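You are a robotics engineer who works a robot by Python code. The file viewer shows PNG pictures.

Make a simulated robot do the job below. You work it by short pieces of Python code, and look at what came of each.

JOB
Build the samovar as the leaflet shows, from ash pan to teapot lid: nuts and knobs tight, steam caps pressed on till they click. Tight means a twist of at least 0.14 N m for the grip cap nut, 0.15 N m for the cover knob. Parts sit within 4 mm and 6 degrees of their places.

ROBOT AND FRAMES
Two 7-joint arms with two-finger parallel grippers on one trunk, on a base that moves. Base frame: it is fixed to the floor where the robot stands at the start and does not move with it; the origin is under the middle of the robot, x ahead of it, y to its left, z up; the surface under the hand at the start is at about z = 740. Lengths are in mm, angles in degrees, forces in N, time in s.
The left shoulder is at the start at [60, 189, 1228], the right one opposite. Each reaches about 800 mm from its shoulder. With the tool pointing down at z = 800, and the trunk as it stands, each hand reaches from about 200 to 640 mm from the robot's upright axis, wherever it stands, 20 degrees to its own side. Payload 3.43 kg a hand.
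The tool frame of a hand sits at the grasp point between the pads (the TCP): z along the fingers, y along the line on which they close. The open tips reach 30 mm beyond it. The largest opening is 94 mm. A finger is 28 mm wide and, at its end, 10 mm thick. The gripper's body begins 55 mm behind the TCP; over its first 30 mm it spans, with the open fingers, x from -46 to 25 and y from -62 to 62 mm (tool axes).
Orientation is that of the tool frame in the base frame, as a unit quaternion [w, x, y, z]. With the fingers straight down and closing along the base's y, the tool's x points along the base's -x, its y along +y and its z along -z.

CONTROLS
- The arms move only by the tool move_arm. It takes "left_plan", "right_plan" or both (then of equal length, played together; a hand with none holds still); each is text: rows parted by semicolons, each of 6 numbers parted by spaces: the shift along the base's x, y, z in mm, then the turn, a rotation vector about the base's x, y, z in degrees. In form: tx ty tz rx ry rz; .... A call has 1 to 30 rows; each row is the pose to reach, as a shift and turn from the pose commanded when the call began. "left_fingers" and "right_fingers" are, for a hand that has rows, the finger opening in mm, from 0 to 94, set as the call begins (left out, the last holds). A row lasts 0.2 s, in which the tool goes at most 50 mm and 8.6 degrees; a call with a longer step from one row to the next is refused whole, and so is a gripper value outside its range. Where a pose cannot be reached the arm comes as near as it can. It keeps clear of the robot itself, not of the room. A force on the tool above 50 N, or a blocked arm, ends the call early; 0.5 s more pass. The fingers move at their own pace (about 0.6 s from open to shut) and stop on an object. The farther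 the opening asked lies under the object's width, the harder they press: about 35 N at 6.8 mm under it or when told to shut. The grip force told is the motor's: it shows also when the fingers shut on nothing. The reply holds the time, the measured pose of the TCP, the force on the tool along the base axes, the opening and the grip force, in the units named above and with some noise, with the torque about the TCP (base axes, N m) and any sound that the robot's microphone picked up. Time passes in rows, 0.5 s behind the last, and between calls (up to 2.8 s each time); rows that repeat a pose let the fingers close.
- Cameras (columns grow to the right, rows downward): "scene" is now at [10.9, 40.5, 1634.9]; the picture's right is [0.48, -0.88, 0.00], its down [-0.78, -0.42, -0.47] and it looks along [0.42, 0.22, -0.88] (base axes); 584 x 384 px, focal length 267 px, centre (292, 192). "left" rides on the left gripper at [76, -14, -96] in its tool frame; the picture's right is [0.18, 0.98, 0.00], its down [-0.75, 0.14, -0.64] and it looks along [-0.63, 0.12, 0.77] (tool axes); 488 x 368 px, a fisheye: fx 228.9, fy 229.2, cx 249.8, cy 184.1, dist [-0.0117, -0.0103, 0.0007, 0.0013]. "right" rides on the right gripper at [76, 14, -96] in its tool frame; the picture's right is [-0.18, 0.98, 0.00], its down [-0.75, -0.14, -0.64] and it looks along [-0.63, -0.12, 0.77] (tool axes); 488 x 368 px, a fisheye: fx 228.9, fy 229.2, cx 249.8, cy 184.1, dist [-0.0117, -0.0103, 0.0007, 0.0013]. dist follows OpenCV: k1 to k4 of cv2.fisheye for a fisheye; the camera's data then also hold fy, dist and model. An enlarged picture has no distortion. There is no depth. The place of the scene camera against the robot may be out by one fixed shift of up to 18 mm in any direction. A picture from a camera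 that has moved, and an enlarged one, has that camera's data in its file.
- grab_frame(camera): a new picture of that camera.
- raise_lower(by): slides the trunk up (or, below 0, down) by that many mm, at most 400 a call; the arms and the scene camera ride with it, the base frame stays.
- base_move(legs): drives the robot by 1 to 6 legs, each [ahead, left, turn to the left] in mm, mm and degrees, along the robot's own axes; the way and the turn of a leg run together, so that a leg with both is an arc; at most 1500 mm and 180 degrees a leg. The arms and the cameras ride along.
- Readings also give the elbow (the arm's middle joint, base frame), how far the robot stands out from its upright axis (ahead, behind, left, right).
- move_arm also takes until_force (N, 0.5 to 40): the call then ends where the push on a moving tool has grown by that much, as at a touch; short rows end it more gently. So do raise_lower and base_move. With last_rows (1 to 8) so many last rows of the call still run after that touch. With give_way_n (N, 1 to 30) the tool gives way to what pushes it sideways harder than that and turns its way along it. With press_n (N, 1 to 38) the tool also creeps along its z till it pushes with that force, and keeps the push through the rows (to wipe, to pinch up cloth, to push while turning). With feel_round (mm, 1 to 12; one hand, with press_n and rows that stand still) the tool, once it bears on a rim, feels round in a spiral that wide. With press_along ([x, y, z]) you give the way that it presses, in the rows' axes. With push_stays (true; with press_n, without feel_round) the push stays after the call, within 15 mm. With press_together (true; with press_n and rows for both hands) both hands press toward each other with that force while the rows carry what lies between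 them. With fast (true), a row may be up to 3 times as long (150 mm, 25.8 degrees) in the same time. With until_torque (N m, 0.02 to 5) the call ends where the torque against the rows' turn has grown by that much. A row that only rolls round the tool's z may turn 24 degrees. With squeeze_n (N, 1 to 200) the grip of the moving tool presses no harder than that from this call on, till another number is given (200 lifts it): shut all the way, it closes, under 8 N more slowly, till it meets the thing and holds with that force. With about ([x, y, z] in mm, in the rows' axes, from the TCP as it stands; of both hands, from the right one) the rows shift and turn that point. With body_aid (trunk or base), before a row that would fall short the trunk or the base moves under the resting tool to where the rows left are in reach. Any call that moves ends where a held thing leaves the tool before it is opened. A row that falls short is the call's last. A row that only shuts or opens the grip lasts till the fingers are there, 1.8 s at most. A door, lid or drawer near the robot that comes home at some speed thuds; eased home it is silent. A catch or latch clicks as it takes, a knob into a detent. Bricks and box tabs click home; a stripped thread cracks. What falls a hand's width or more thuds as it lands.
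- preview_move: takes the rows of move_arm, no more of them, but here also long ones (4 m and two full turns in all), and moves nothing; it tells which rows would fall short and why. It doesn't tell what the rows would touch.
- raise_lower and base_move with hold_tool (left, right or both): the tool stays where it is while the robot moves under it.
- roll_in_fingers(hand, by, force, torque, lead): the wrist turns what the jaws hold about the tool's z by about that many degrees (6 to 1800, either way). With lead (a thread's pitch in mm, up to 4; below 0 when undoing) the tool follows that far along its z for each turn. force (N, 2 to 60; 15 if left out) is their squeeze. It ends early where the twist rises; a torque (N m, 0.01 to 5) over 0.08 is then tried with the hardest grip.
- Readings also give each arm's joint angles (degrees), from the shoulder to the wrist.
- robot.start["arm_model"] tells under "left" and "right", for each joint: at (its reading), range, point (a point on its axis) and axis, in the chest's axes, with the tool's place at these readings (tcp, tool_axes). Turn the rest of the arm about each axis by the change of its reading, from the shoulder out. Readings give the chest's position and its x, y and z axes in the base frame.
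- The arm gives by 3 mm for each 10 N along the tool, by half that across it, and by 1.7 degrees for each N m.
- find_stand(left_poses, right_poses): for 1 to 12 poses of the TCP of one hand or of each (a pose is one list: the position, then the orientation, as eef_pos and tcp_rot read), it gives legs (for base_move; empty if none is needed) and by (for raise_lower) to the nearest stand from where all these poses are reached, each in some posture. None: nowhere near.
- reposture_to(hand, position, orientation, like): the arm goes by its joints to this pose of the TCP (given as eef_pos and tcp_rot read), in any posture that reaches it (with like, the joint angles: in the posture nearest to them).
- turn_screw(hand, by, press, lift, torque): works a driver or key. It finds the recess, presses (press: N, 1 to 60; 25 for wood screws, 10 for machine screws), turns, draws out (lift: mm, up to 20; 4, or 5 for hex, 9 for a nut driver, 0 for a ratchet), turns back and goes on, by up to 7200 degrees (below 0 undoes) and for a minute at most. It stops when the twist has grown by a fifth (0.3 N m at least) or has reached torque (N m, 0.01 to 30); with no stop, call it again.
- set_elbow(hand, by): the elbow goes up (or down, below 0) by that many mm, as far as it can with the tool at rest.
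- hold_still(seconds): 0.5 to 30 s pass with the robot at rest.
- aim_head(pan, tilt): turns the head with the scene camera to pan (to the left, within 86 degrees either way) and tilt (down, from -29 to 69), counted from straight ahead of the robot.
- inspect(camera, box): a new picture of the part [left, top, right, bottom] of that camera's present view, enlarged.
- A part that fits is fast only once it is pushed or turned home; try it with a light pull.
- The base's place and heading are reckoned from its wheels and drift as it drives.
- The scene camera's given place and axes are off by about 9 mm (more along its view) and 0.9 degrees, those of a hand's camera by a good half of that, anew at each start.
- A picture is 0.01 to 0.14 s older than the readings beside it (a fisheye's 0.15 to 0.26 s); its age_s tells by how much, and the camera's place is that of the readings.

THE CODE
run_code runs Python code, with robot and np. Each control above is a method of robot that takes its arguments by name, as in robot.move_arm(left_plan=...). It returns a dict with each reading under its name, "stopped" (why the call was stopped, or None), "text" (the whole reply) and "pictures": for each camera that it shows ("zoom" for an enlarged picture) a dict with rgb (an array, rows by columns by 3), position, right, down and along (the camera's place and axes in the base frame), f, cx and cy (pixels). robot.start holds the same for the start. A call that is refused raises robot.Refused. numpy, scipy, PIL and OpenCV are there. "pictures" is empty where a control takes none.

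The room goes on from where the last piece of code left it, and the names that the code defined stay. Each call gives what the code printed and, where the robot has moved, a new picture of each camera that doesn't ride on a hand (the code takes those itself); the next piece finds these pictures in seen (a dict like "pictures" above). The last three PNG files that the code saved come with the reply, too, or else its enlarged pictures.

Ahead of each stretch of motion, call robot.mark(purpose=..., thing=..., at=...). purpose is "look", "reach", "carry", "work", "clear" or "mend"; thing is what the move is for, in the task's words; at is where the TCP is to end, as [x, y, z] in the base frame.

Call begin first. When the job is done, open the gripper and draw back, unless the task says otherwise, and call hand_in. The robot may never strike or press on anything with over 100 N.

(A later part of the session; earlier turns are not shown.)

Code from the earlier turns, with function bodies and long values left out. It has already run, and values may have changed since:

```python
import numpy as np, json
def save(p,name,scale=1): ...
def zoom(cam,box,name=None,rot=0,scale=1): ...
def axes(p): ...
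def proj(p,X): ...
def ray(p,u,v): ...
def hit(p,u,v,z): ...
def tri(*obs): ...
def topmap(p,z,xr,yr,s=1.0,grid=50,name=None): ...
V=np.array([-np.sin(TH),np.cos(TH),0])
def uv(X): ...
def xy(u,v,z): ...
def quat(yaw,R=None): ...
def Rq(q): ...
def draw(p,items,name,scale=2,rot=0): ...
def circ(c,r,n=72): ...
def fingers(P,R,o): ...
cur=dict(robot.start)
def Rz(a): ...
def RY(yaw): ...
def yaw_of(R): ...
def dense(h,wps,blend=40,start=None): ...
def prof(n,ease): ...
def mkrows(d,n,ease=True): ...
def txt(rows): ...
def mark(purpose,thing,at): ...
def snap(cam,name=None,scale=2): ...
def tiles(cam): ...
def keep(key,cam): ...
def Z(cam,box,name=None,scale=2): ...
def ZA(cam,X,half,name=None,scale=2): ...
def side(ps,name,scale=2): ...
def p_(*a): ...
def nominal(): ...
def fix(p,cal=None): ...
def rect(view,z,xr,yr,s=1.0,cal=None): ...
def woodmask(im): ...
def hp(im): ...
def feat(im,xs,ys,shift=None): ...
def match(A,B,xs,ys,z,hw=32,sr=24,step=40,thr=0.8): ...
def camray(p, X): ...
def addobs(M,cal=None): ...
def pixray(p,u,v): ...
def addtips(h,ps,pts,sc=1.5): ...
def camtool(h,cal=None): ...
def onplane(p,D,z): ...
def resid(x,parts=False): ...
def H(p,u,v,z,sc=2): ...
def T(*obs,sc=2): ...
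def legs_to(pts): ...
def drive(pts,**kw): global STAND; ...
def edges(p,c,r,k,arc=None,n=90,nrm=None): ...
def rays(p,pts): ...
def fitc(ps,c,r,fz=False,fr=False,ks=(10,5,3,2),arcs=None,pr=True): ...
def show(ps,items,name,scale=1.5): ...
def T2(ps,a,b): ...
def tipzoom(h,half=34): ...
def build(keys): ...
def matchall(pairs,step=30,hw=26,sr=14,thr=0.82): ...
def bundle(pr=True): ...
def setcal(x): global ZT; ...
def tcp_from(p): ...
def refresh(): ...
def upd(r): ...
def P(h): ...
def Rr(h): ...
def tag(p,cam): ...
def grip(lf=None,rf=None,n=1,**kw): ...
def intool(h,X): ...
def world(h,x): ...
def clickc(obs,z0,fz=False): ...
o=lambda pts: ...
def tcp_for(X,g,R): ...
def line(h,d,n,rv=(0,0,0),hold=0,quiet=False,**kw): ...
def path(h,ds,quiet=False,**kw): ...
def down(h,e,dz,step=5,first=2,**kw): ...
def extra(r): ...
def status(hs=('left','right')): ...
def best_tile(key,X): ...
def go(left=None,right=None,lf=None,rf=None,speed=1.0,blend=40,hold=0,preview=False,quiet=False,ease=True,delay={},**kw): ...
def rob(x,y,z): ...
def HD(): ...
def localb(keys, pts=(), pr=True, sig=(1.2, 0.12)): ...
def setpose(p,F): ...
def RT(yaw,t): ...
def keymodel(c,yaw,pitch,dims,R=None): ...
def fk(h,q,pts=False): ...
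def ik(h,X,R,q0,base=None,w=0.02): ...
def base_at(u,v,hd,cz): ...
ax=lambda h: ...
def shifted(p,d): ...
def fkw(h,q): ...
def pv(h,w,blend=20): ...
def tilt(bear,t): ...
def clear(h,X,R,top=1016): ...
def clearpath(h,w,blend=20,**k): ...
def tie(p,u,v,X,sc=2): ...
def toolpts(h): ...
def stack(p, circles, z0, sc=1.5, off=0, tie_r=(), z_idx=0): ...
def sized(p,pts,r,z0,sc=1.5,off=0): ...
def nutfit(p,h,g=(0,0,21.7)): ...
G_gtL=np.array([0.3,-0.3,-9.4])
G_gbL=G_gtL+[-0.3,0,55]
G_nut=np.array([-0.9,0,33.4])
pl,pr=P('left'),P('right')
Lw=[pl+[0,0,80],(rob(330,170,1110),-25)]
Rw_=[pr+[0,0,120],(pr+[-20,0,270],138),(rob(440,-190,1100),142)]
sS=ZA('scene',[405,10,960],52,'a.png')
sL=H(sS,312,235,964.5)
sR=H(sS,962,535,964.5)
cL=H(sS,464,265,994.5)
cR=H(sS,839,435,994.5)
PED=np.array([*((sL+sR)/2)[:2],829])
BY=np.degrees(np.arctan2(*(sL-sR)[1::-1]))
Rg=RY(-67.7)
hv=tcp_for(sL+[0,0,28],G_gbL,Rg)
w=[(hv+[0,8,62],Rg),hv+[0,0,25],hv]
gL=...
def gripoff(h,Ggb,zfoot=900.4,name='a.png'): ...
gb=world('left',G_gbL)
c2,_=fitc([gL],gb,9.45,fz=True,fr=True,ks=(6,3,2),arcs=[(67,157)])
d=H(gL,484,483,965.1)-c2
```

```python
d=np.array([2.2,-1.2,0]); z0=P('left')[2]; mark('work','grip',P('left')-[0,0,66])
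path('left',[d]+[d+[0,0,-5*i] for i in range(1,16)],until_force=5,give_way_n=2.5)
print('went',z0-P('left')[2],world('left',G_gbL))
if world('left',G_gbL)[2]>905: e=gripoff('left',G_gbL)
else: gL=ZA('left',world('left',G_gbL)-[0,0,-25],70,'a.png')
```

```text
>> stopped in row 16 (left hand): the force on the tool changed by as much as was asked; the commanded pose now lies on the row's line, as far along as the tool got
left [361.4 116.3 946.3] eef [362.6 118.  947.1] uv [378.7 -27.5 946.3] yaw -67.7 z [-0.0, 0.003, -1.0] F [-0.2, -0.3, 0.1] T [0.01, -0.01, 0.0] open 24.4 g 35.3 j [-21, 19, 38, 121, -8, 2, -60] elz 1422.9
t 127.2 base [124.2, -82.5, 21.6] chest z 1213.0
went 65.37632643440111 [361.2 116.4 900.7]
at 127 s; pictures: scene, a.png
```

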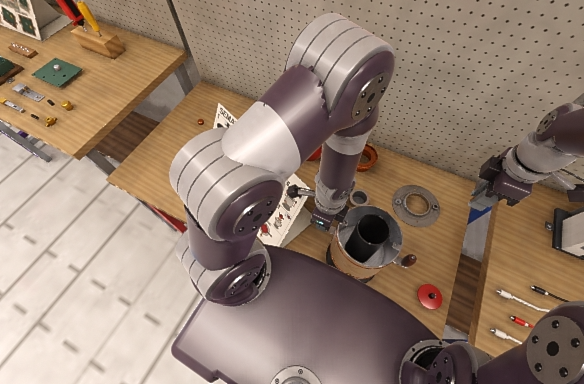

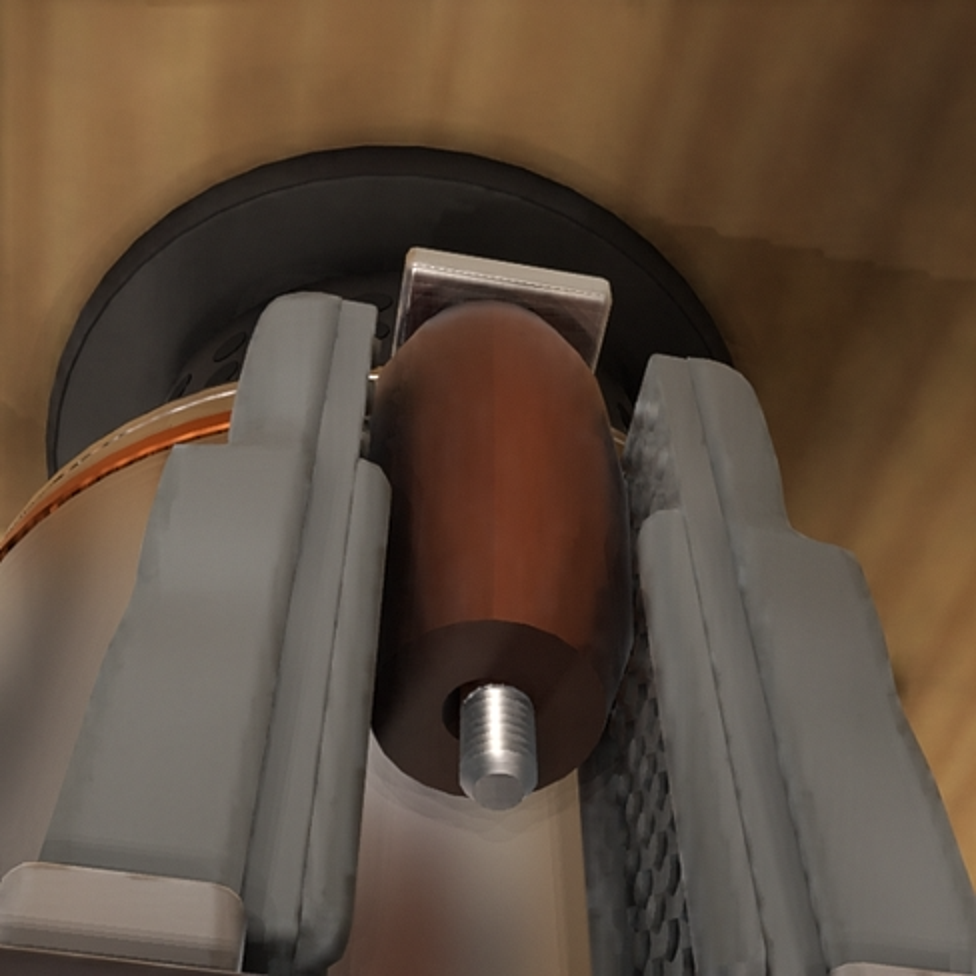

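```python
mark('clear','grip',rob(330,290,1100))
grip(lf=38)
nA=ZA('right',xy(510,-192,750),40,'c.png')
Rn=RY(112.3); hv=tcp_for(sR+[0,0,26],G_nut,Rn)
pl=P('left'); Lw=[pl+[0,0,110],(pl+[0,0,150]+V*25,-67),(rob(330,290,1100),-55)]
Rw_=[(hv+[25,0,55],Rn),hv+[0,0,25],hv]
mark('carry','grip cap nut',hv-[0,0,26])
go(left=Lw,right=Rw_,blend=15,delay={'right':2})
nR=ZA('right',sR+[0,0,12],44); nS=ZA('scene',sR+[0,0,10],14)
nb=world('right',G_nut); it=[circ(nb,9.9,30),circ(sR,2,30),circ(sR-[0,0,9],9.45,30)]
show([nR],it,'a.png',2); show([nS],it,'b.png',2)
```

```text
left [361.5 116.1 946.3] eef [362.6 117.8 947.1] uv [378.7 -27.7 946.3] yaw -67.7 z [-0.0, 0.003, -1.0] F [-0.2, 0.2, 0.0] T [0.0, -0.03, -0.01] open 38.3 g 0.1 j [-21, 19, 38, 121, -8, 2, -60] elz 1422.9
t 128.1 base [124.2, -82.5, 21.6] chest z 1213.2
left [ 323.   312.4 1097. ] eef [ 323.5  312.6 1098.1] uv [ 416.5  168.6 1097. ] yaw -55.0 z [-0.001, 0.0, -1.0] F [0.1, 0.9, 0.3] T [0.06, -0.02, 0.0] open 38.3 g 0.0 j [21, 5, 18, 123, 0, 35, -98] elz 1506.7
right [ 450.2  -98.4 1024.2] eef [ 449.3  -99.1 1024.7] uv [ 380.5 -259.9 1024.2] yaw 112.5 z [0.004, -0.002, -1.0] F [-0.8, -0.3, -0.4] T [0.03, 0.01, -0.01] open 19.0 g 35.1 j [-13, 2, 36, 126, 0, 17, -78] elz 1478.7
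t 131.2 base [124.2, -82.5, 21.6] chest z 1215.1
at 131 s; pictures: scene, c.png, a.png, b.png
```

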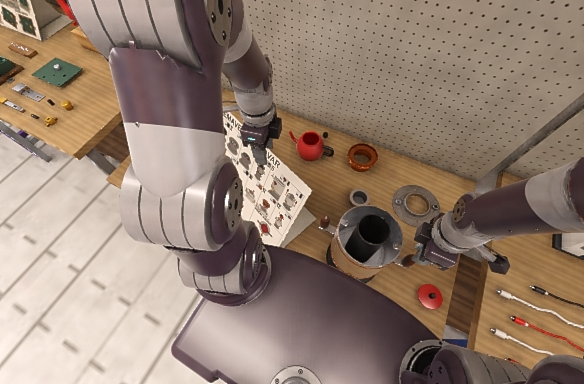

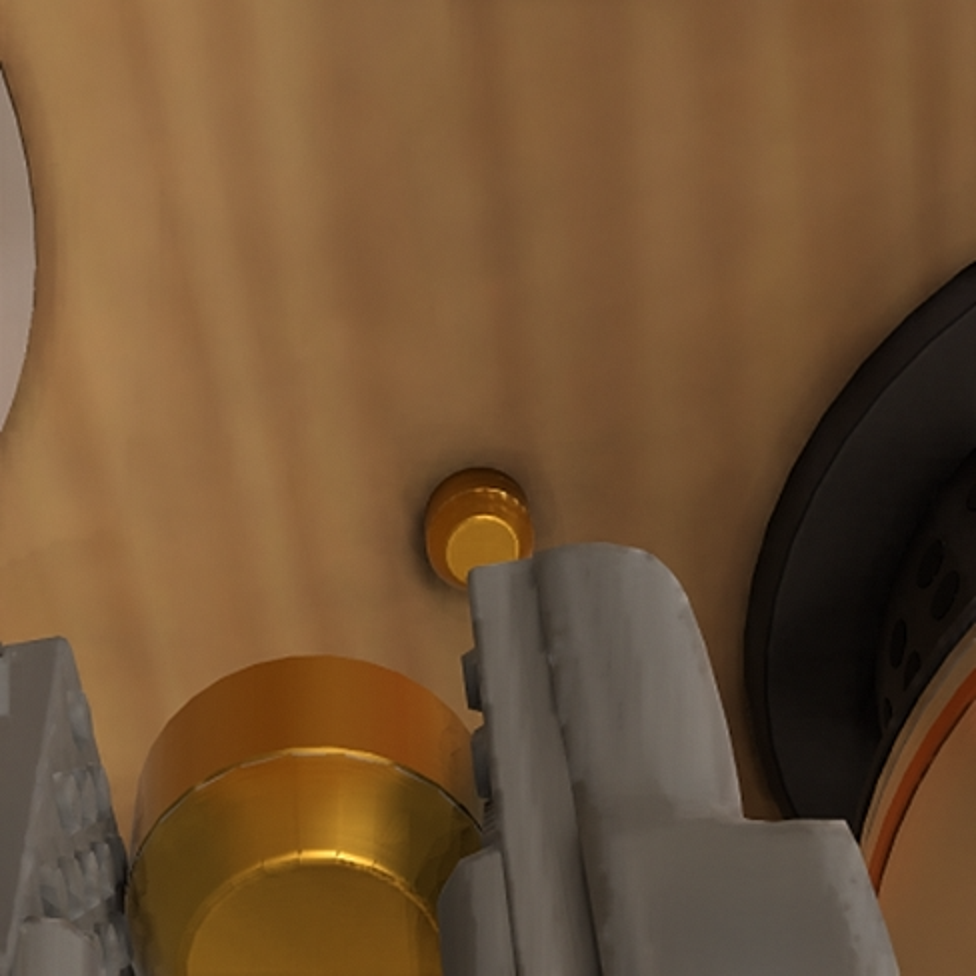

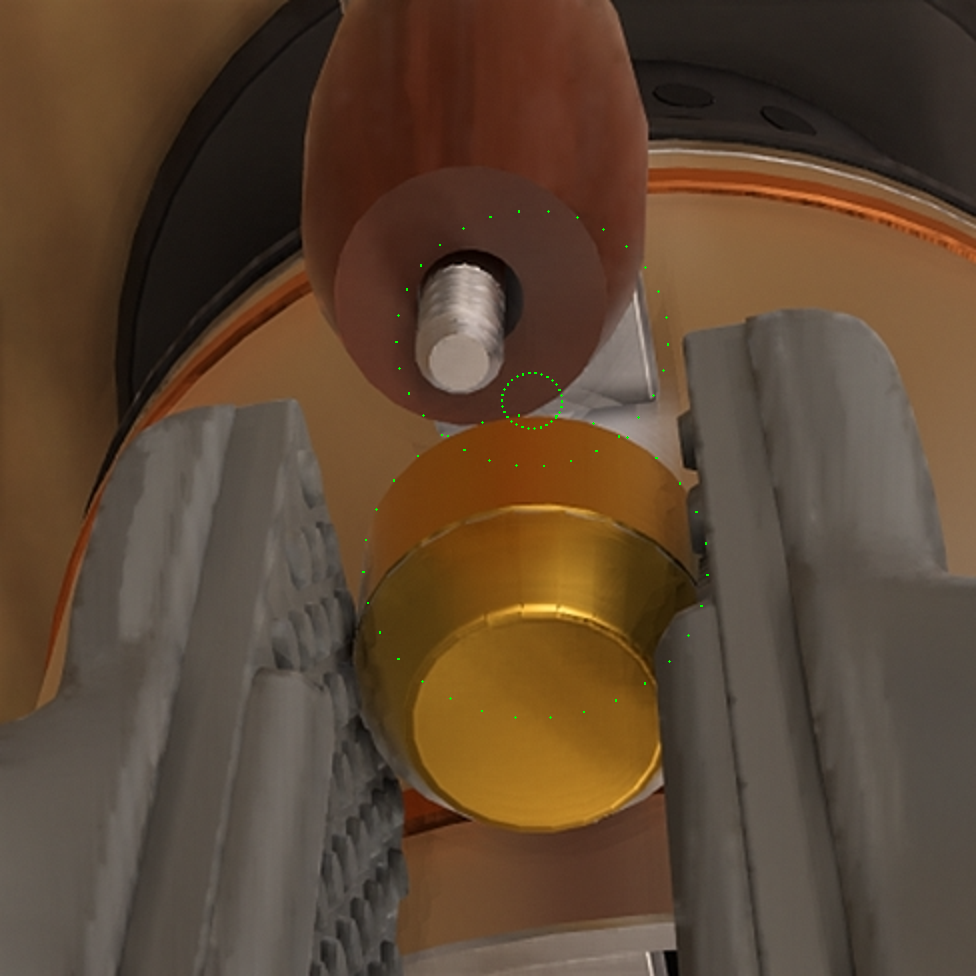

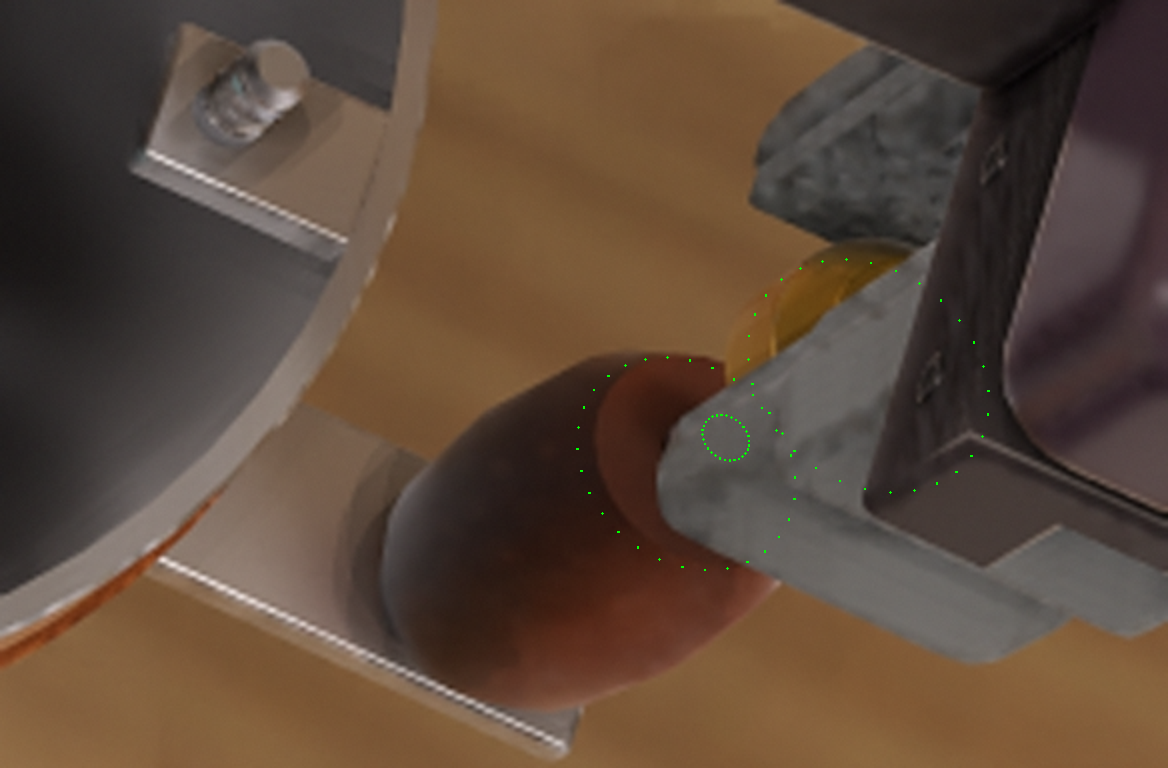

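```python
def toolplane(p,u,v,axis,val,sc=2):
    h=p['cam']; t,R=camtool(h); d=R.apply(pixray(p,u/sc,v/sc)); return t+d*(val-t[axis])/d[axis]
for w in [(375,305),(300,293),(255,335),(228,443),(172,447),(150,570),(115,640),(45,860)]: print(w,toolplane(gL,*w,0,13.7))
st_=H(nR,458,363,964.3); cg,rg=fitc([nR],H(nR,470,296,955.3),9.45,fz=True,ks=(5,3,2))
nb=world('right',G_nut); c2,_=fitc([nR],nb,9.91,fz=True,fr=True,ks=(4,2),arcs=[(230,350)])
print('stud',st_,'grip top',cg,'nut',c2,intool('right',c2),'shift',st_-c2)
print('nutA',H(nA,482,549,756.6),uv(H(nA,482,549,756.6)))
cpd,_=fitc([nA],[*PED[:2],741],84.5,fz=True,fr=True,ks=(20,10,4,2),arcs=[(-35,15)]); print('dist from pedestal edge',np.linalg.norm((H(nA,482,549,756.6)-H(nA,748,640,741))[:2]))
```

```text
(375, 305) [ 13.7 -13.3  30.1]
(300, 293) [ 13.7 -20.2  29.8]
(255, 335) [ 13.7 -23.2  20.3]
(228, 443) [ 13.7 -23.1   2.2]
(172, 447) [ 13.7 -27.    0.4]
(150, 570) [ 13.7 -25.9 -15.3]
(115, 640) [ 13.7 -26.7 -23.1]
(45, 860) [ 13.7 -26.8 -41.8]
circle [454.52, -97.75, 955.3] r 9.36 n 88 inl 1.00 med 0.03
circle [449.91, -97.56, 990.79] r 9.91 n 90 inl 1.00 med 0.02
stud [455.1 -97.2 964.3] grip top [454.5 -97.7 955.3] nut [449.9 -97.6 990.8] [-1.   0.  33.4] shift [  5.2   0.4 -26.5]
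nutA [548.9  13.9 756.6] [ 514.1 -192.8  756.6]
circle [410.19, 7.18, 741.0] r 84.50 n 90 inl 1.00 med 0.01
dist from pedestal edge 59.60901731930703
at 131 s; pictures: none, as the robot has not moved
```

```python
def nutoff(h,G,rel,zg=955.4,name='a.png'):
    dz=(P(h)[2]-cur[h+'_eef_pos'][2])/2
    nb=world(h,G); p=ZA(h,nb-[0,0,4],40); cy=yaw_of(Rr(h))+180
    c2,_=fitc([p],nb,9.91,fz=True,fr=True,ks=(6,3,2),arcs=[(cy-50,cy+50)],pr=False)
    cg,_=fitc([p],[*nb[:2],zg+dz],9.38,fz=True,fr=True,ks=(24,12,5,3,2),arcs=[(cy-70,cy+70)],pr=False)
    show([p],[circ(c2,9.91,40),circ(cg,9.38,40)],name,2)
    e=cg+rel-c2; print('nut in tool',np.round(intool(h,c2),2),'stud-nut',np.round(e,2),'uv',np.round(uv(e),2)); return e
relR=st_-cg
path('right',[[4,0.3,-12],[5.2,0.4,-24]])
e=nutoff('right',G_nut,relR)
```

```text
right [ 455.3  -97.1 1000.1] eef [453.8 -97.1 999.9] uv [ 385.7 -260.5 1000.1] yaw 112.5 z [0.003, -0.002, -1.0] F [-0.1, 0.3, 0.0] T [0.01, 0.01, 0.03] open 19.0 g 34.4 j [-13, 6, 38, 123, 0, 12, -78] elz 1462.8
t 132.1 base [124.2, -82.5, 21.6] chest z 1215.1
nut in tool [-1.   0.1 33.4] stud-nut [-0.9 -1.2 -2.2] uv [-1.3 -0.8 -2.2]
at 132 s; pictures: scene, a.png
```

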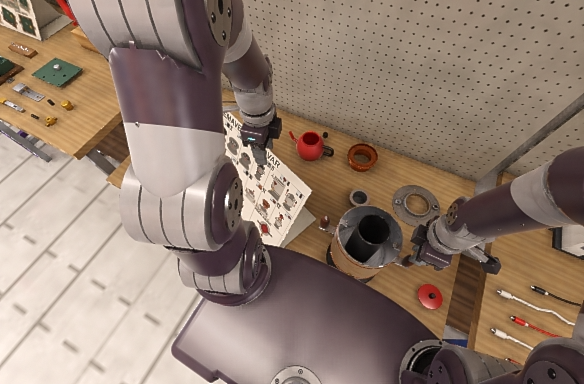

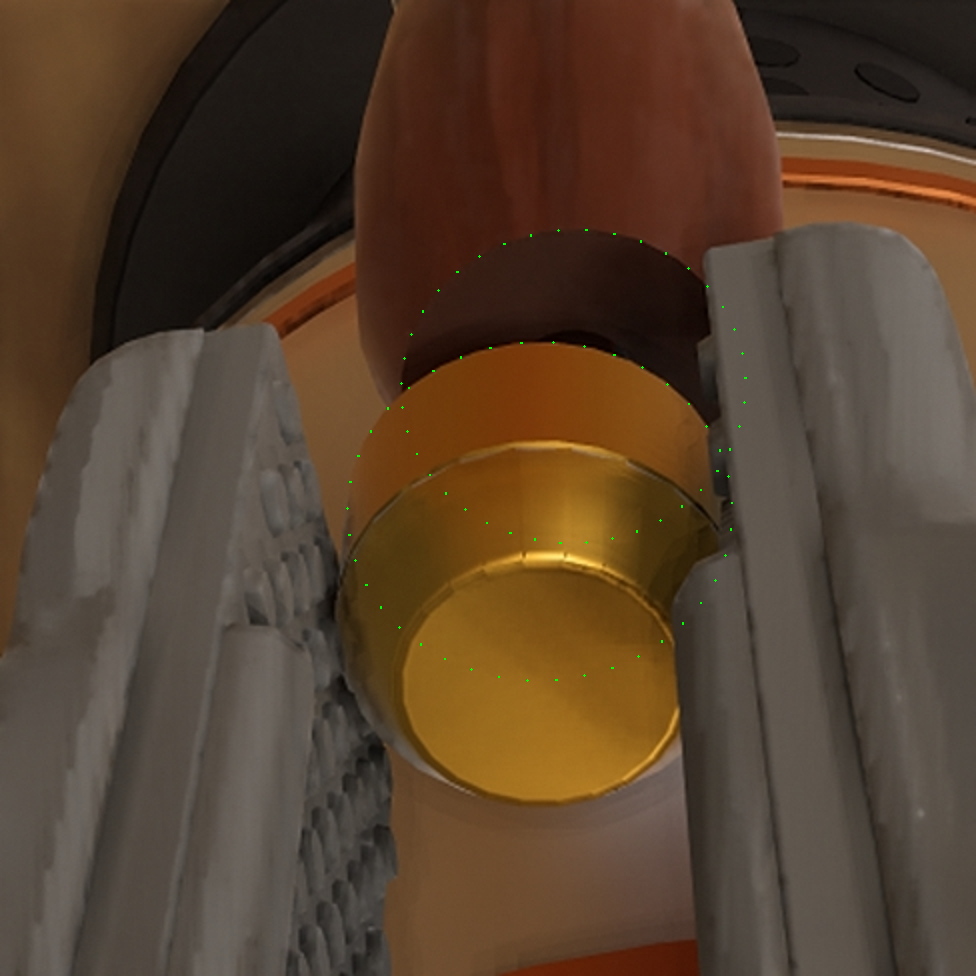

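```python
mark('work','grip cap nut',P('right')-[0,0,11])
z0=(P('right')[2]+cur['right_eef_pos'][2])/2
d=np.array([e[0],e[1],0])
path('right',[d]+[d+[0,0,-2*i] for i in range(1,8)],until_force=3)
print('went',z0-(P('right')[2]+cur['right_eef_pos'][2])/2,world('right',G_nut))
e=nutoff('right',G_nut,relR)
```

```text
>> stopped in row 6 (right hand): the force on the tool changed by as much as was asked; the commanded pose now lies on the row's line, as far along as the tool got
right [454.3 -98.9 993. ] eef [453.6 -98.4 993.4] uv [ 384.2 -261.9  993. ] yaw 112.5 z [0.002, -0.003, -1.0] F [0.3, 0.9, -0.2] T [-0.02, 0.02, 0.03] open 19.0 g 35.0 j [-13, 7, 39, 122, 0, 11, -78] elz 1458.5
t 133.8 base [124.2, -82.5, 21.6] chest z 1215.0
went 6.75663088045394 [454.1 -98.2 959.6]
nut in tool [-1.   0.  33.4] stud-nut [0.5 2.2 4.6] uv [1.2 1.8 4.6]
at 134 s; pictures: scene, a.png
```

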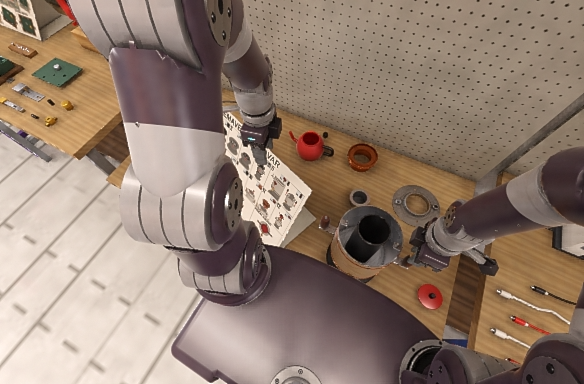

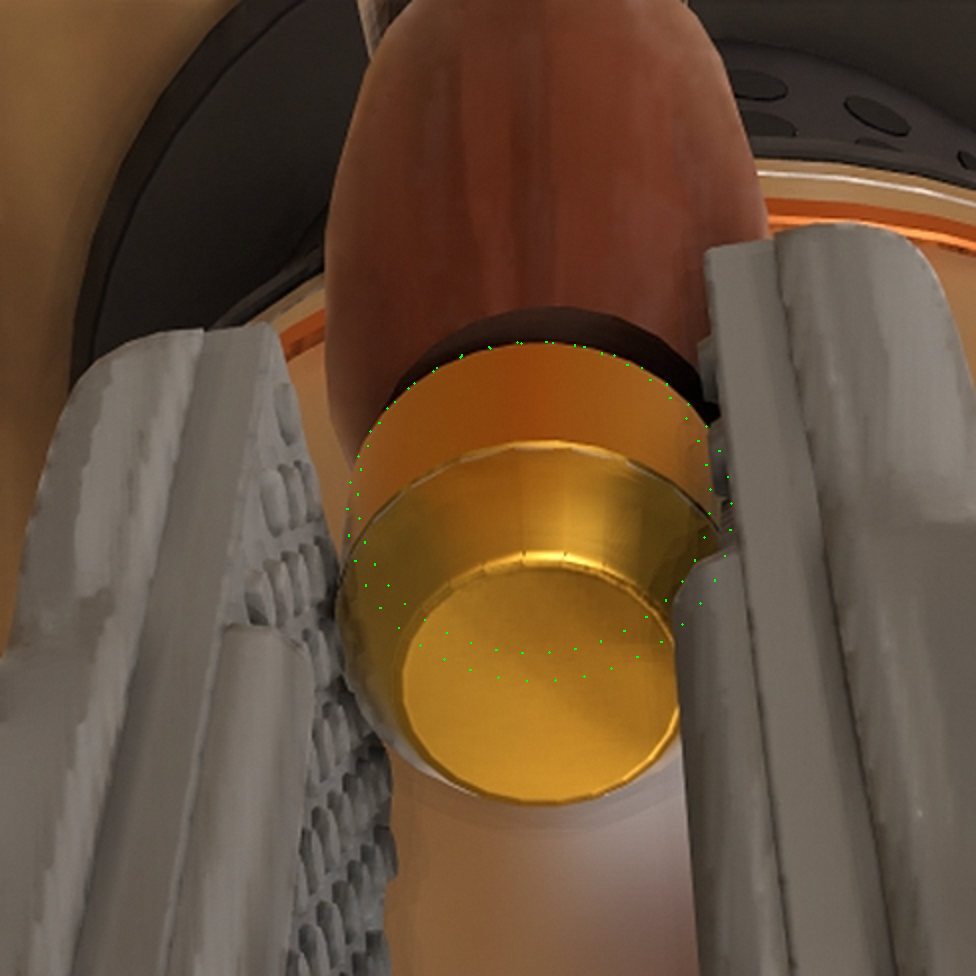

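```python
def zavg(h): return (P(h)[2]+cur[h+'_eef_pos'][2])/2
def stroke(h,deg,about=None,step=24,**kw):
    n=int(np.ceil(abs(deg)/step)); rows=[np.r_[0,0,0,0,0,-deg*(i+1)/n] for i in range(n)]
    if about is not None: kw['about']=[float(a) for a in about]
    z0=zavg(h); r=upd(robot.move_arm(**{h+'_plan':txt(rows)},**kw)); extra(r); status((h,)); print('dz',round(zavg(h)-z0,2)); return r
print([l for l in cur['text'].split('\n') if 'allow' in l])
ab=Rr('right').apply([-1.0,0,0])
try: stroke('right',216,about=ab,press_n=3,until_torque=0.1)
except robot.Refused as ex:
    print('refused',ex)
```

```text
["right joints allow a turn about the tool's z of: [250.0, -90.0]"]
right [453.8 -96.8 992.1] eef [454.6 -96.5 991.7] uv [ 384.5 -259.7  992.1] yaw -103.5 z [-0.003, 0.002, -1.0] F [-0.4, 0.2, 1.1] T [0.01, -0.03, 0.04] open 19.0 g 34.3 j [-13, 8, 39, 122, 0, 11, 138] elz 1454.8
t 136.2 base [124.2, -82.5, 21.6] chest z 1215.1
dz -1.34
at 136 s; pictures: scene
```

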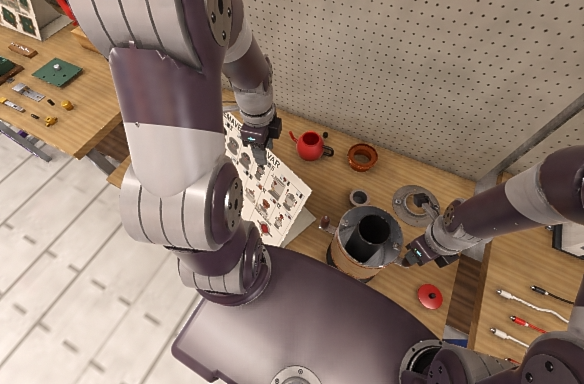

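```python
nb=world('right',G_nut); nR=ZA('right',nb-[0,0,0],40); nS=ZA('scene',sR+[0,0,0],12)
c2,_=fitc([nR],world('right',G_nut-[0,0,10.4]),9.91,fz=True,ks=(6,3,2)); print(intool('right',c2))
show([nR],[circ(nb,9.91,40)],'a.png',2); show([nS],[],'b.png',2)
```

```text
circle [453.42, -97.82, 969.06] r 10.05 n 78 inl 1.00 med 0.07
[-1.1 -0.  23. ]
at 136 s; pictures: a.png, b.png
```

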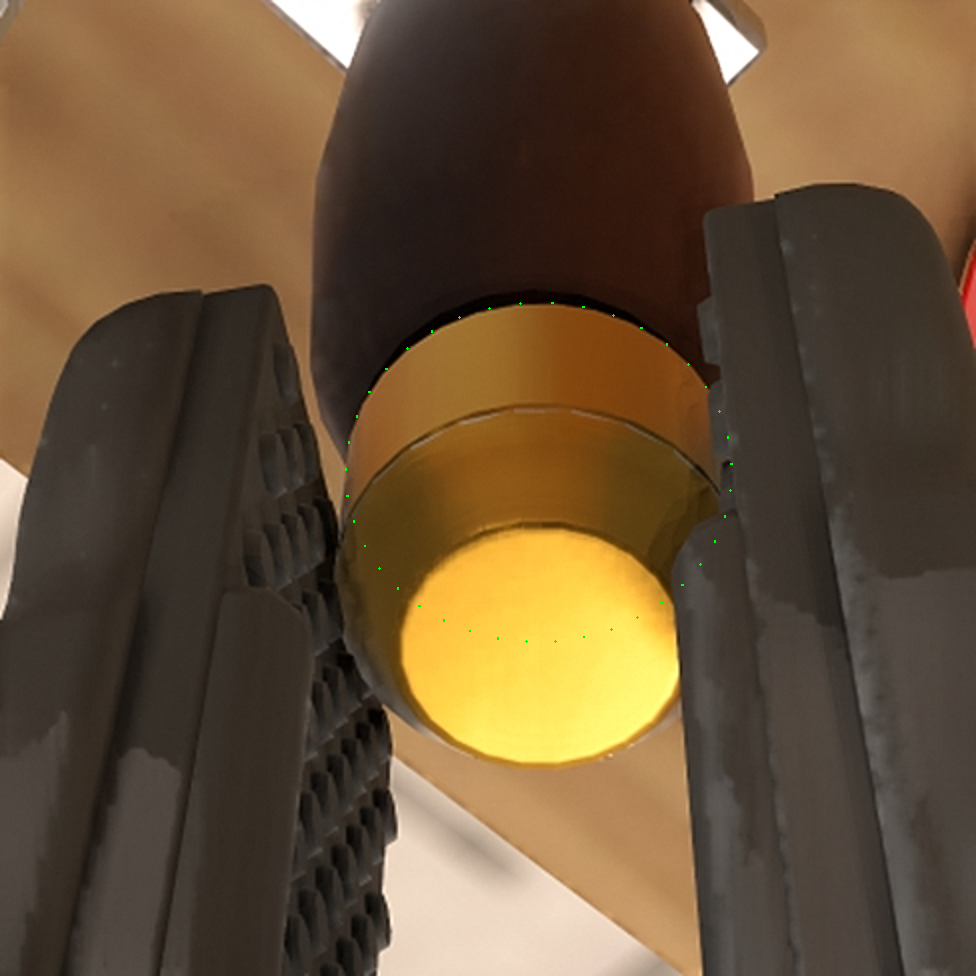

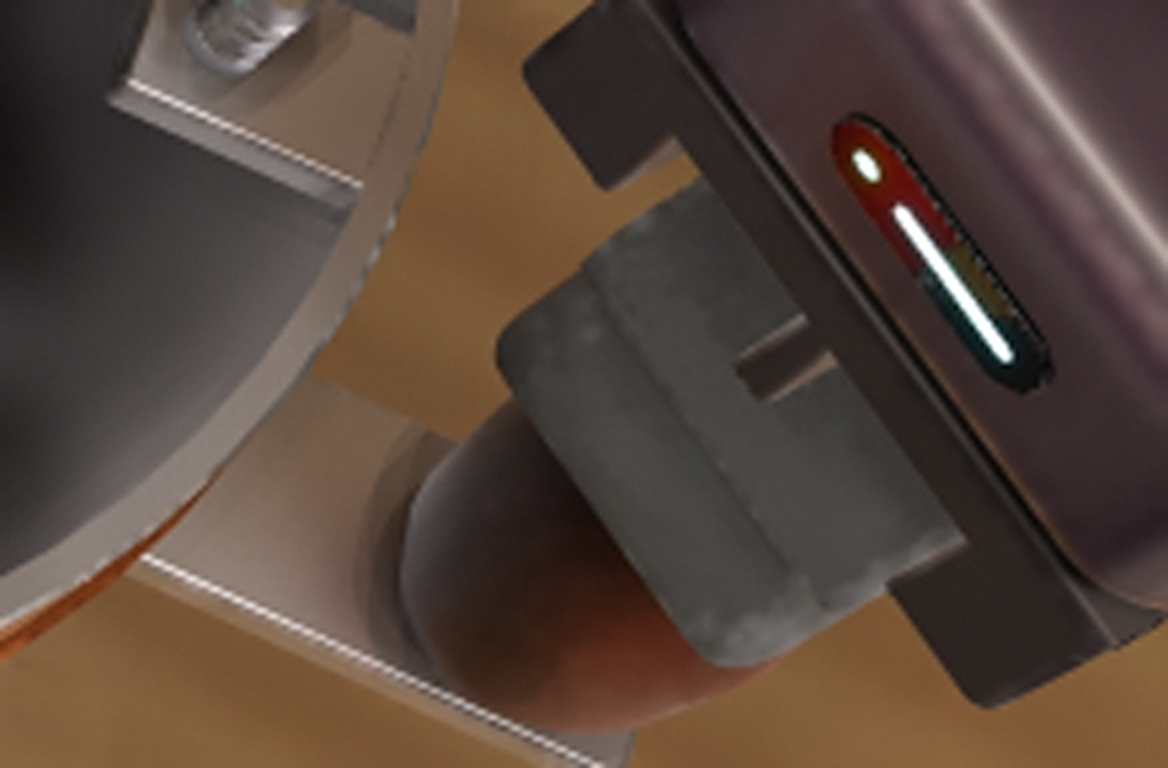

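```python
def back(h,deg,shift,op):
    n=int(np.ceil(deg/24)); rows=[np.r_[shift,0,0,0]]*1+[np.r_[shift,0,0,deg*(i+1)/n] for i in range(n)]
    rows=[np.zeros(6)]+rows
    r=upd(robot.move_arm(**{h+'_plan':txt(rows),h+'_fingers':op})); extra(r); status((h,)); return r
back('right',216,Rr('right').apply([-1.05,0,0.3]),27)
nR=ZA('right',world('right',G_nut),44)
c2,_=fitc([nR],world('right',[0,0,23]),10.0,fz=True,ks=(12,6,3,2)); print(intool('right',c2))
show([nR],[circ(c2,10,40)],'a.png',2)
```

```text
right [454.1 -96.6 991.3] eef [453.4 -96.6 991.5] uv [ 384.8 -259.7  991.3] yaw 112.7 z [-0.002, 0.002, -1.0] F [-0.1, -0.1, 0.0] T [0.0, 0.0, -0.01] open 26.8 g 0.0 j [-13, 9, 38, 123, 1, 10, -79] elz 1457.2
t 139.1 base [124.2, -82.5, 21.6] chest z 1215.1
circle [454.25, -96.27, 968.27] r 10.23 n 87 inl 1.00 med 0.07
[-0.2 -0.3 23. ]
at 139 s; pictures: scene, a.png
```

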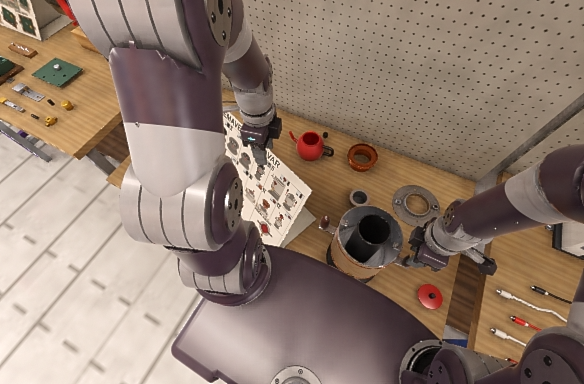

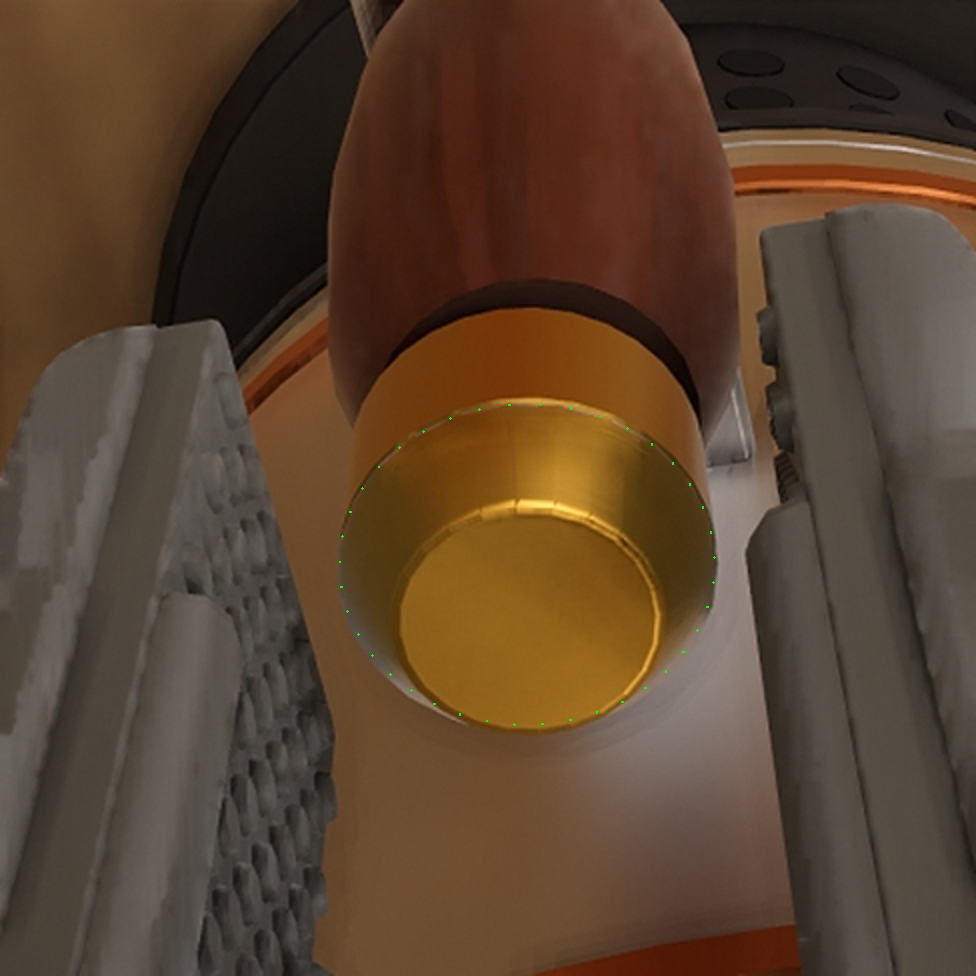

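```python
z0=zavg('right')
r=upd(robot.roll_in_fingers(hand='right',by=1800,force=15,torque=0.2,lead=1.0)); extra(r); status(('right',)); print('dz',zavg('right')-z0)
nR=ZA('right',world('right',G_nut),44,'a.png'); nS=ZA('scene',[405,10,960],52,'b.png')
```

```text
>> fingers rolled: 1310.0 | strokes: 8
right [454.3 -97.9 987. ] eef [454.  -97.6 987.5] uv [ 384.6 -261.   987. ] yaw -118.2 z [-0.008, 0.006, -1.0] F [-0.2, -0.3, 0.1] T [-0.03, -0.06, -0.02] open 31.2 g 0.1 j [-12, 15, 30, 128, 4, 8, 148] elz 1458.0
t 204.8 base [124.2, -82.5, 21.6] chest z 1215.1
dz -4.1524002907395925
at 205 s; pictures: scene, a.png, b.png
```

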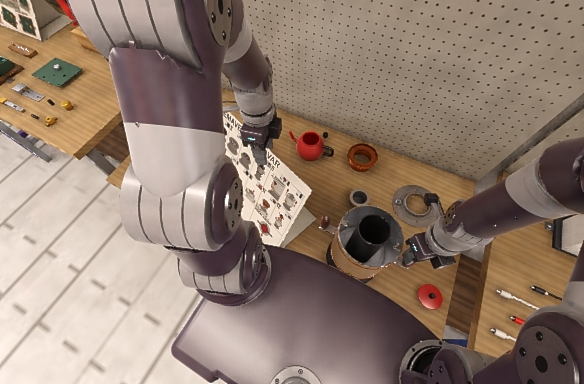

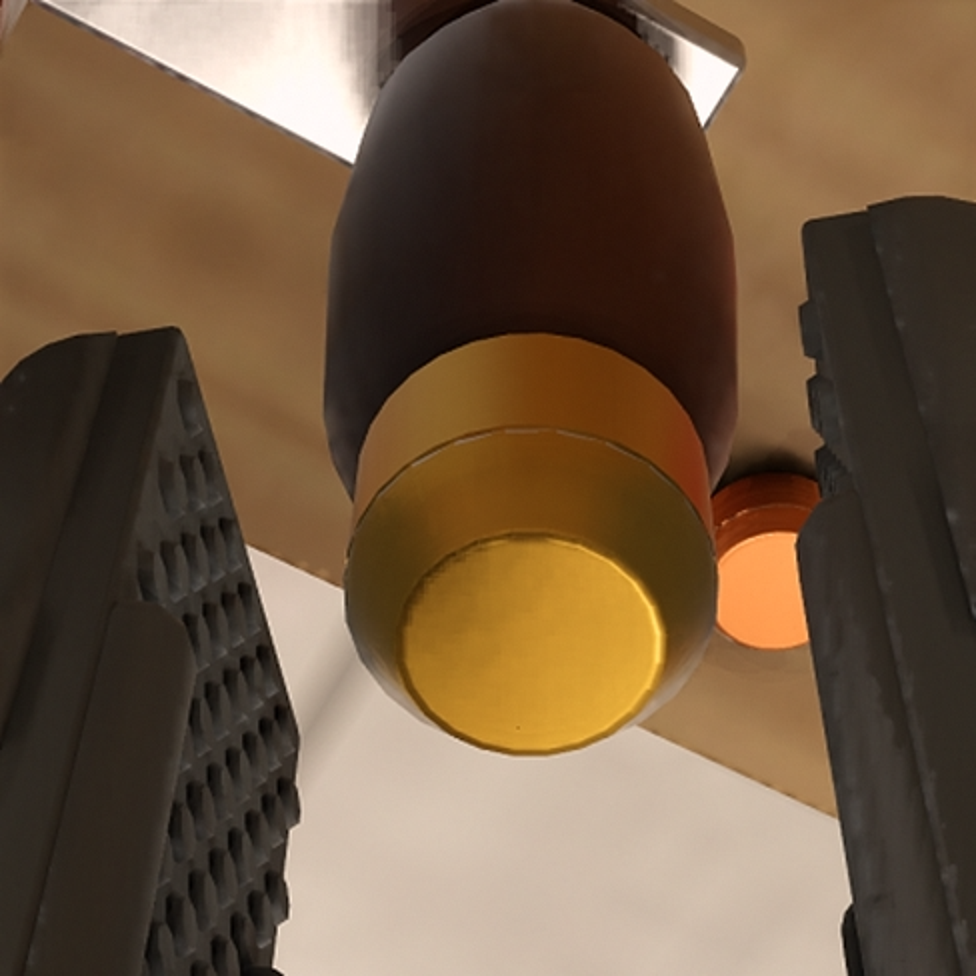

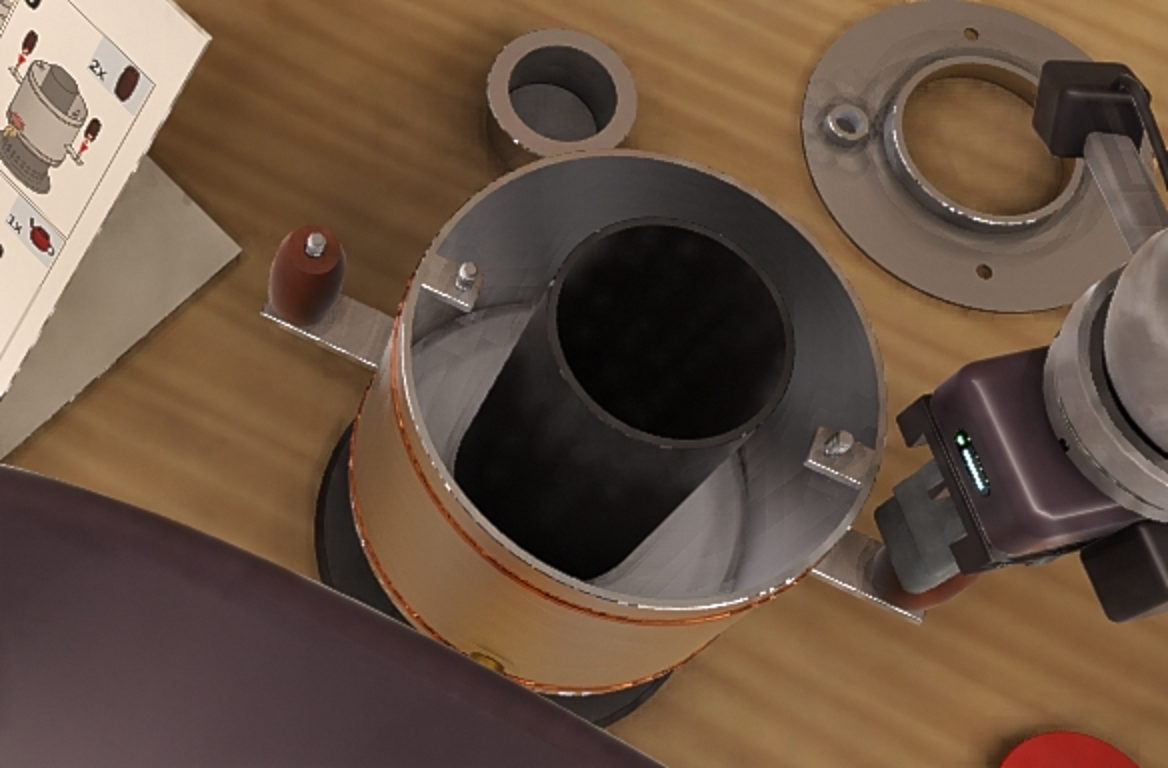

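```python
print(r['stopped']); print(r['text'])
```

```text
None
clock: 204.8
left_eef_pos: [323.5, 312.8, 1098.0]
left_tcp_rot: [-0.001, 0.462, 0.887, 0.0]
left_contact_force: [-0.5, -0.2, 0.0]
left_mean force: [-0.18, 0.08, -0.2]
left_wrist_torque: [0.02, 0.01, -0.02]
left_opening: 38.3
left_gripper_force: 0.1
left_joint angles: [21.4, 4.6, 17.7, 122.9, 0.0, 34.7, -97.8]
left_elbow: [188.2, 185.2, 1506.7]
right_eef_pos: [454.0, -97.6, 987.5]
right_tcp_rot: [-0.005, 0.859, 0.513, -0.002]
right_contact_force: [-0.2, -0.3, 0.1]
right_mean force: [0.13, 0.5, -0.48]
right_wrist_torque: [-0.03, -0.06, -0.02]
right_opening: 31.2
right_gripper_force: 0.1
right_joint angles: [-12.2, 14.8, 29.9, 127.7, 4.0, 7.7, 147.9]
right_elbow: [395.3, -138.2, 1458.0]
trunk travel left (down, up): [-787.0, 203.0]
robot x, y, heading: [124.2, -82.5, 21.6]
stands out: [397.0, 252.0, 394.0, 266.0]
chest position: [125.5, -81.0, 1215.1]
chest axes: [[0.931, 0.3649, -0.001], [-0.3649, 0.931, -0.0005], [0.0008, 0.0008, 1.0]]
head pan, tilt: [28.4, 61.7]
fingers rolled: 1310.0
strokes: 8
at 205 s; pictures: none, as the robot has not moved
```

```python
z0=zavg('right')
r=upd(robot.roll_in_fingers(hand='right',by=720,force=20,torque=0.2,lead=1.0)); print(r['stopped']); extra(r); status(('right',)); print('dz',zavg('right')-z0)
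nR=ZA('right',world('right',G_nut),44,'a.png'); nS=ZA('scene',[405,10,960],52,'b.png')
```

```text
the twist at the wrist rose to the torque asked for
>> fingers rolled: 33.0 | strokes: 3 | stopped: the twist at the wrist rose to the torque asked for
right [455.7 -98.6 988.4] eef [454.8 -97.2 990.6] uv [ 385.6 -262.2  988.4] yaw 19.4 z [-0.006, -0.001, -1.0] F [0.2, -0.5, 0.1] T [0.01, 0.02, 0.02] open 30.6 g 0.1 j [-12, 13, 32, 126, 1, 9, 13] elz 1457.9
t 223.3 base [124.2, -82.5, 21.6] chest z 1215.1
dz 2.2859394292603383
at 223 s; pictures: scene, a.png, b.png
```

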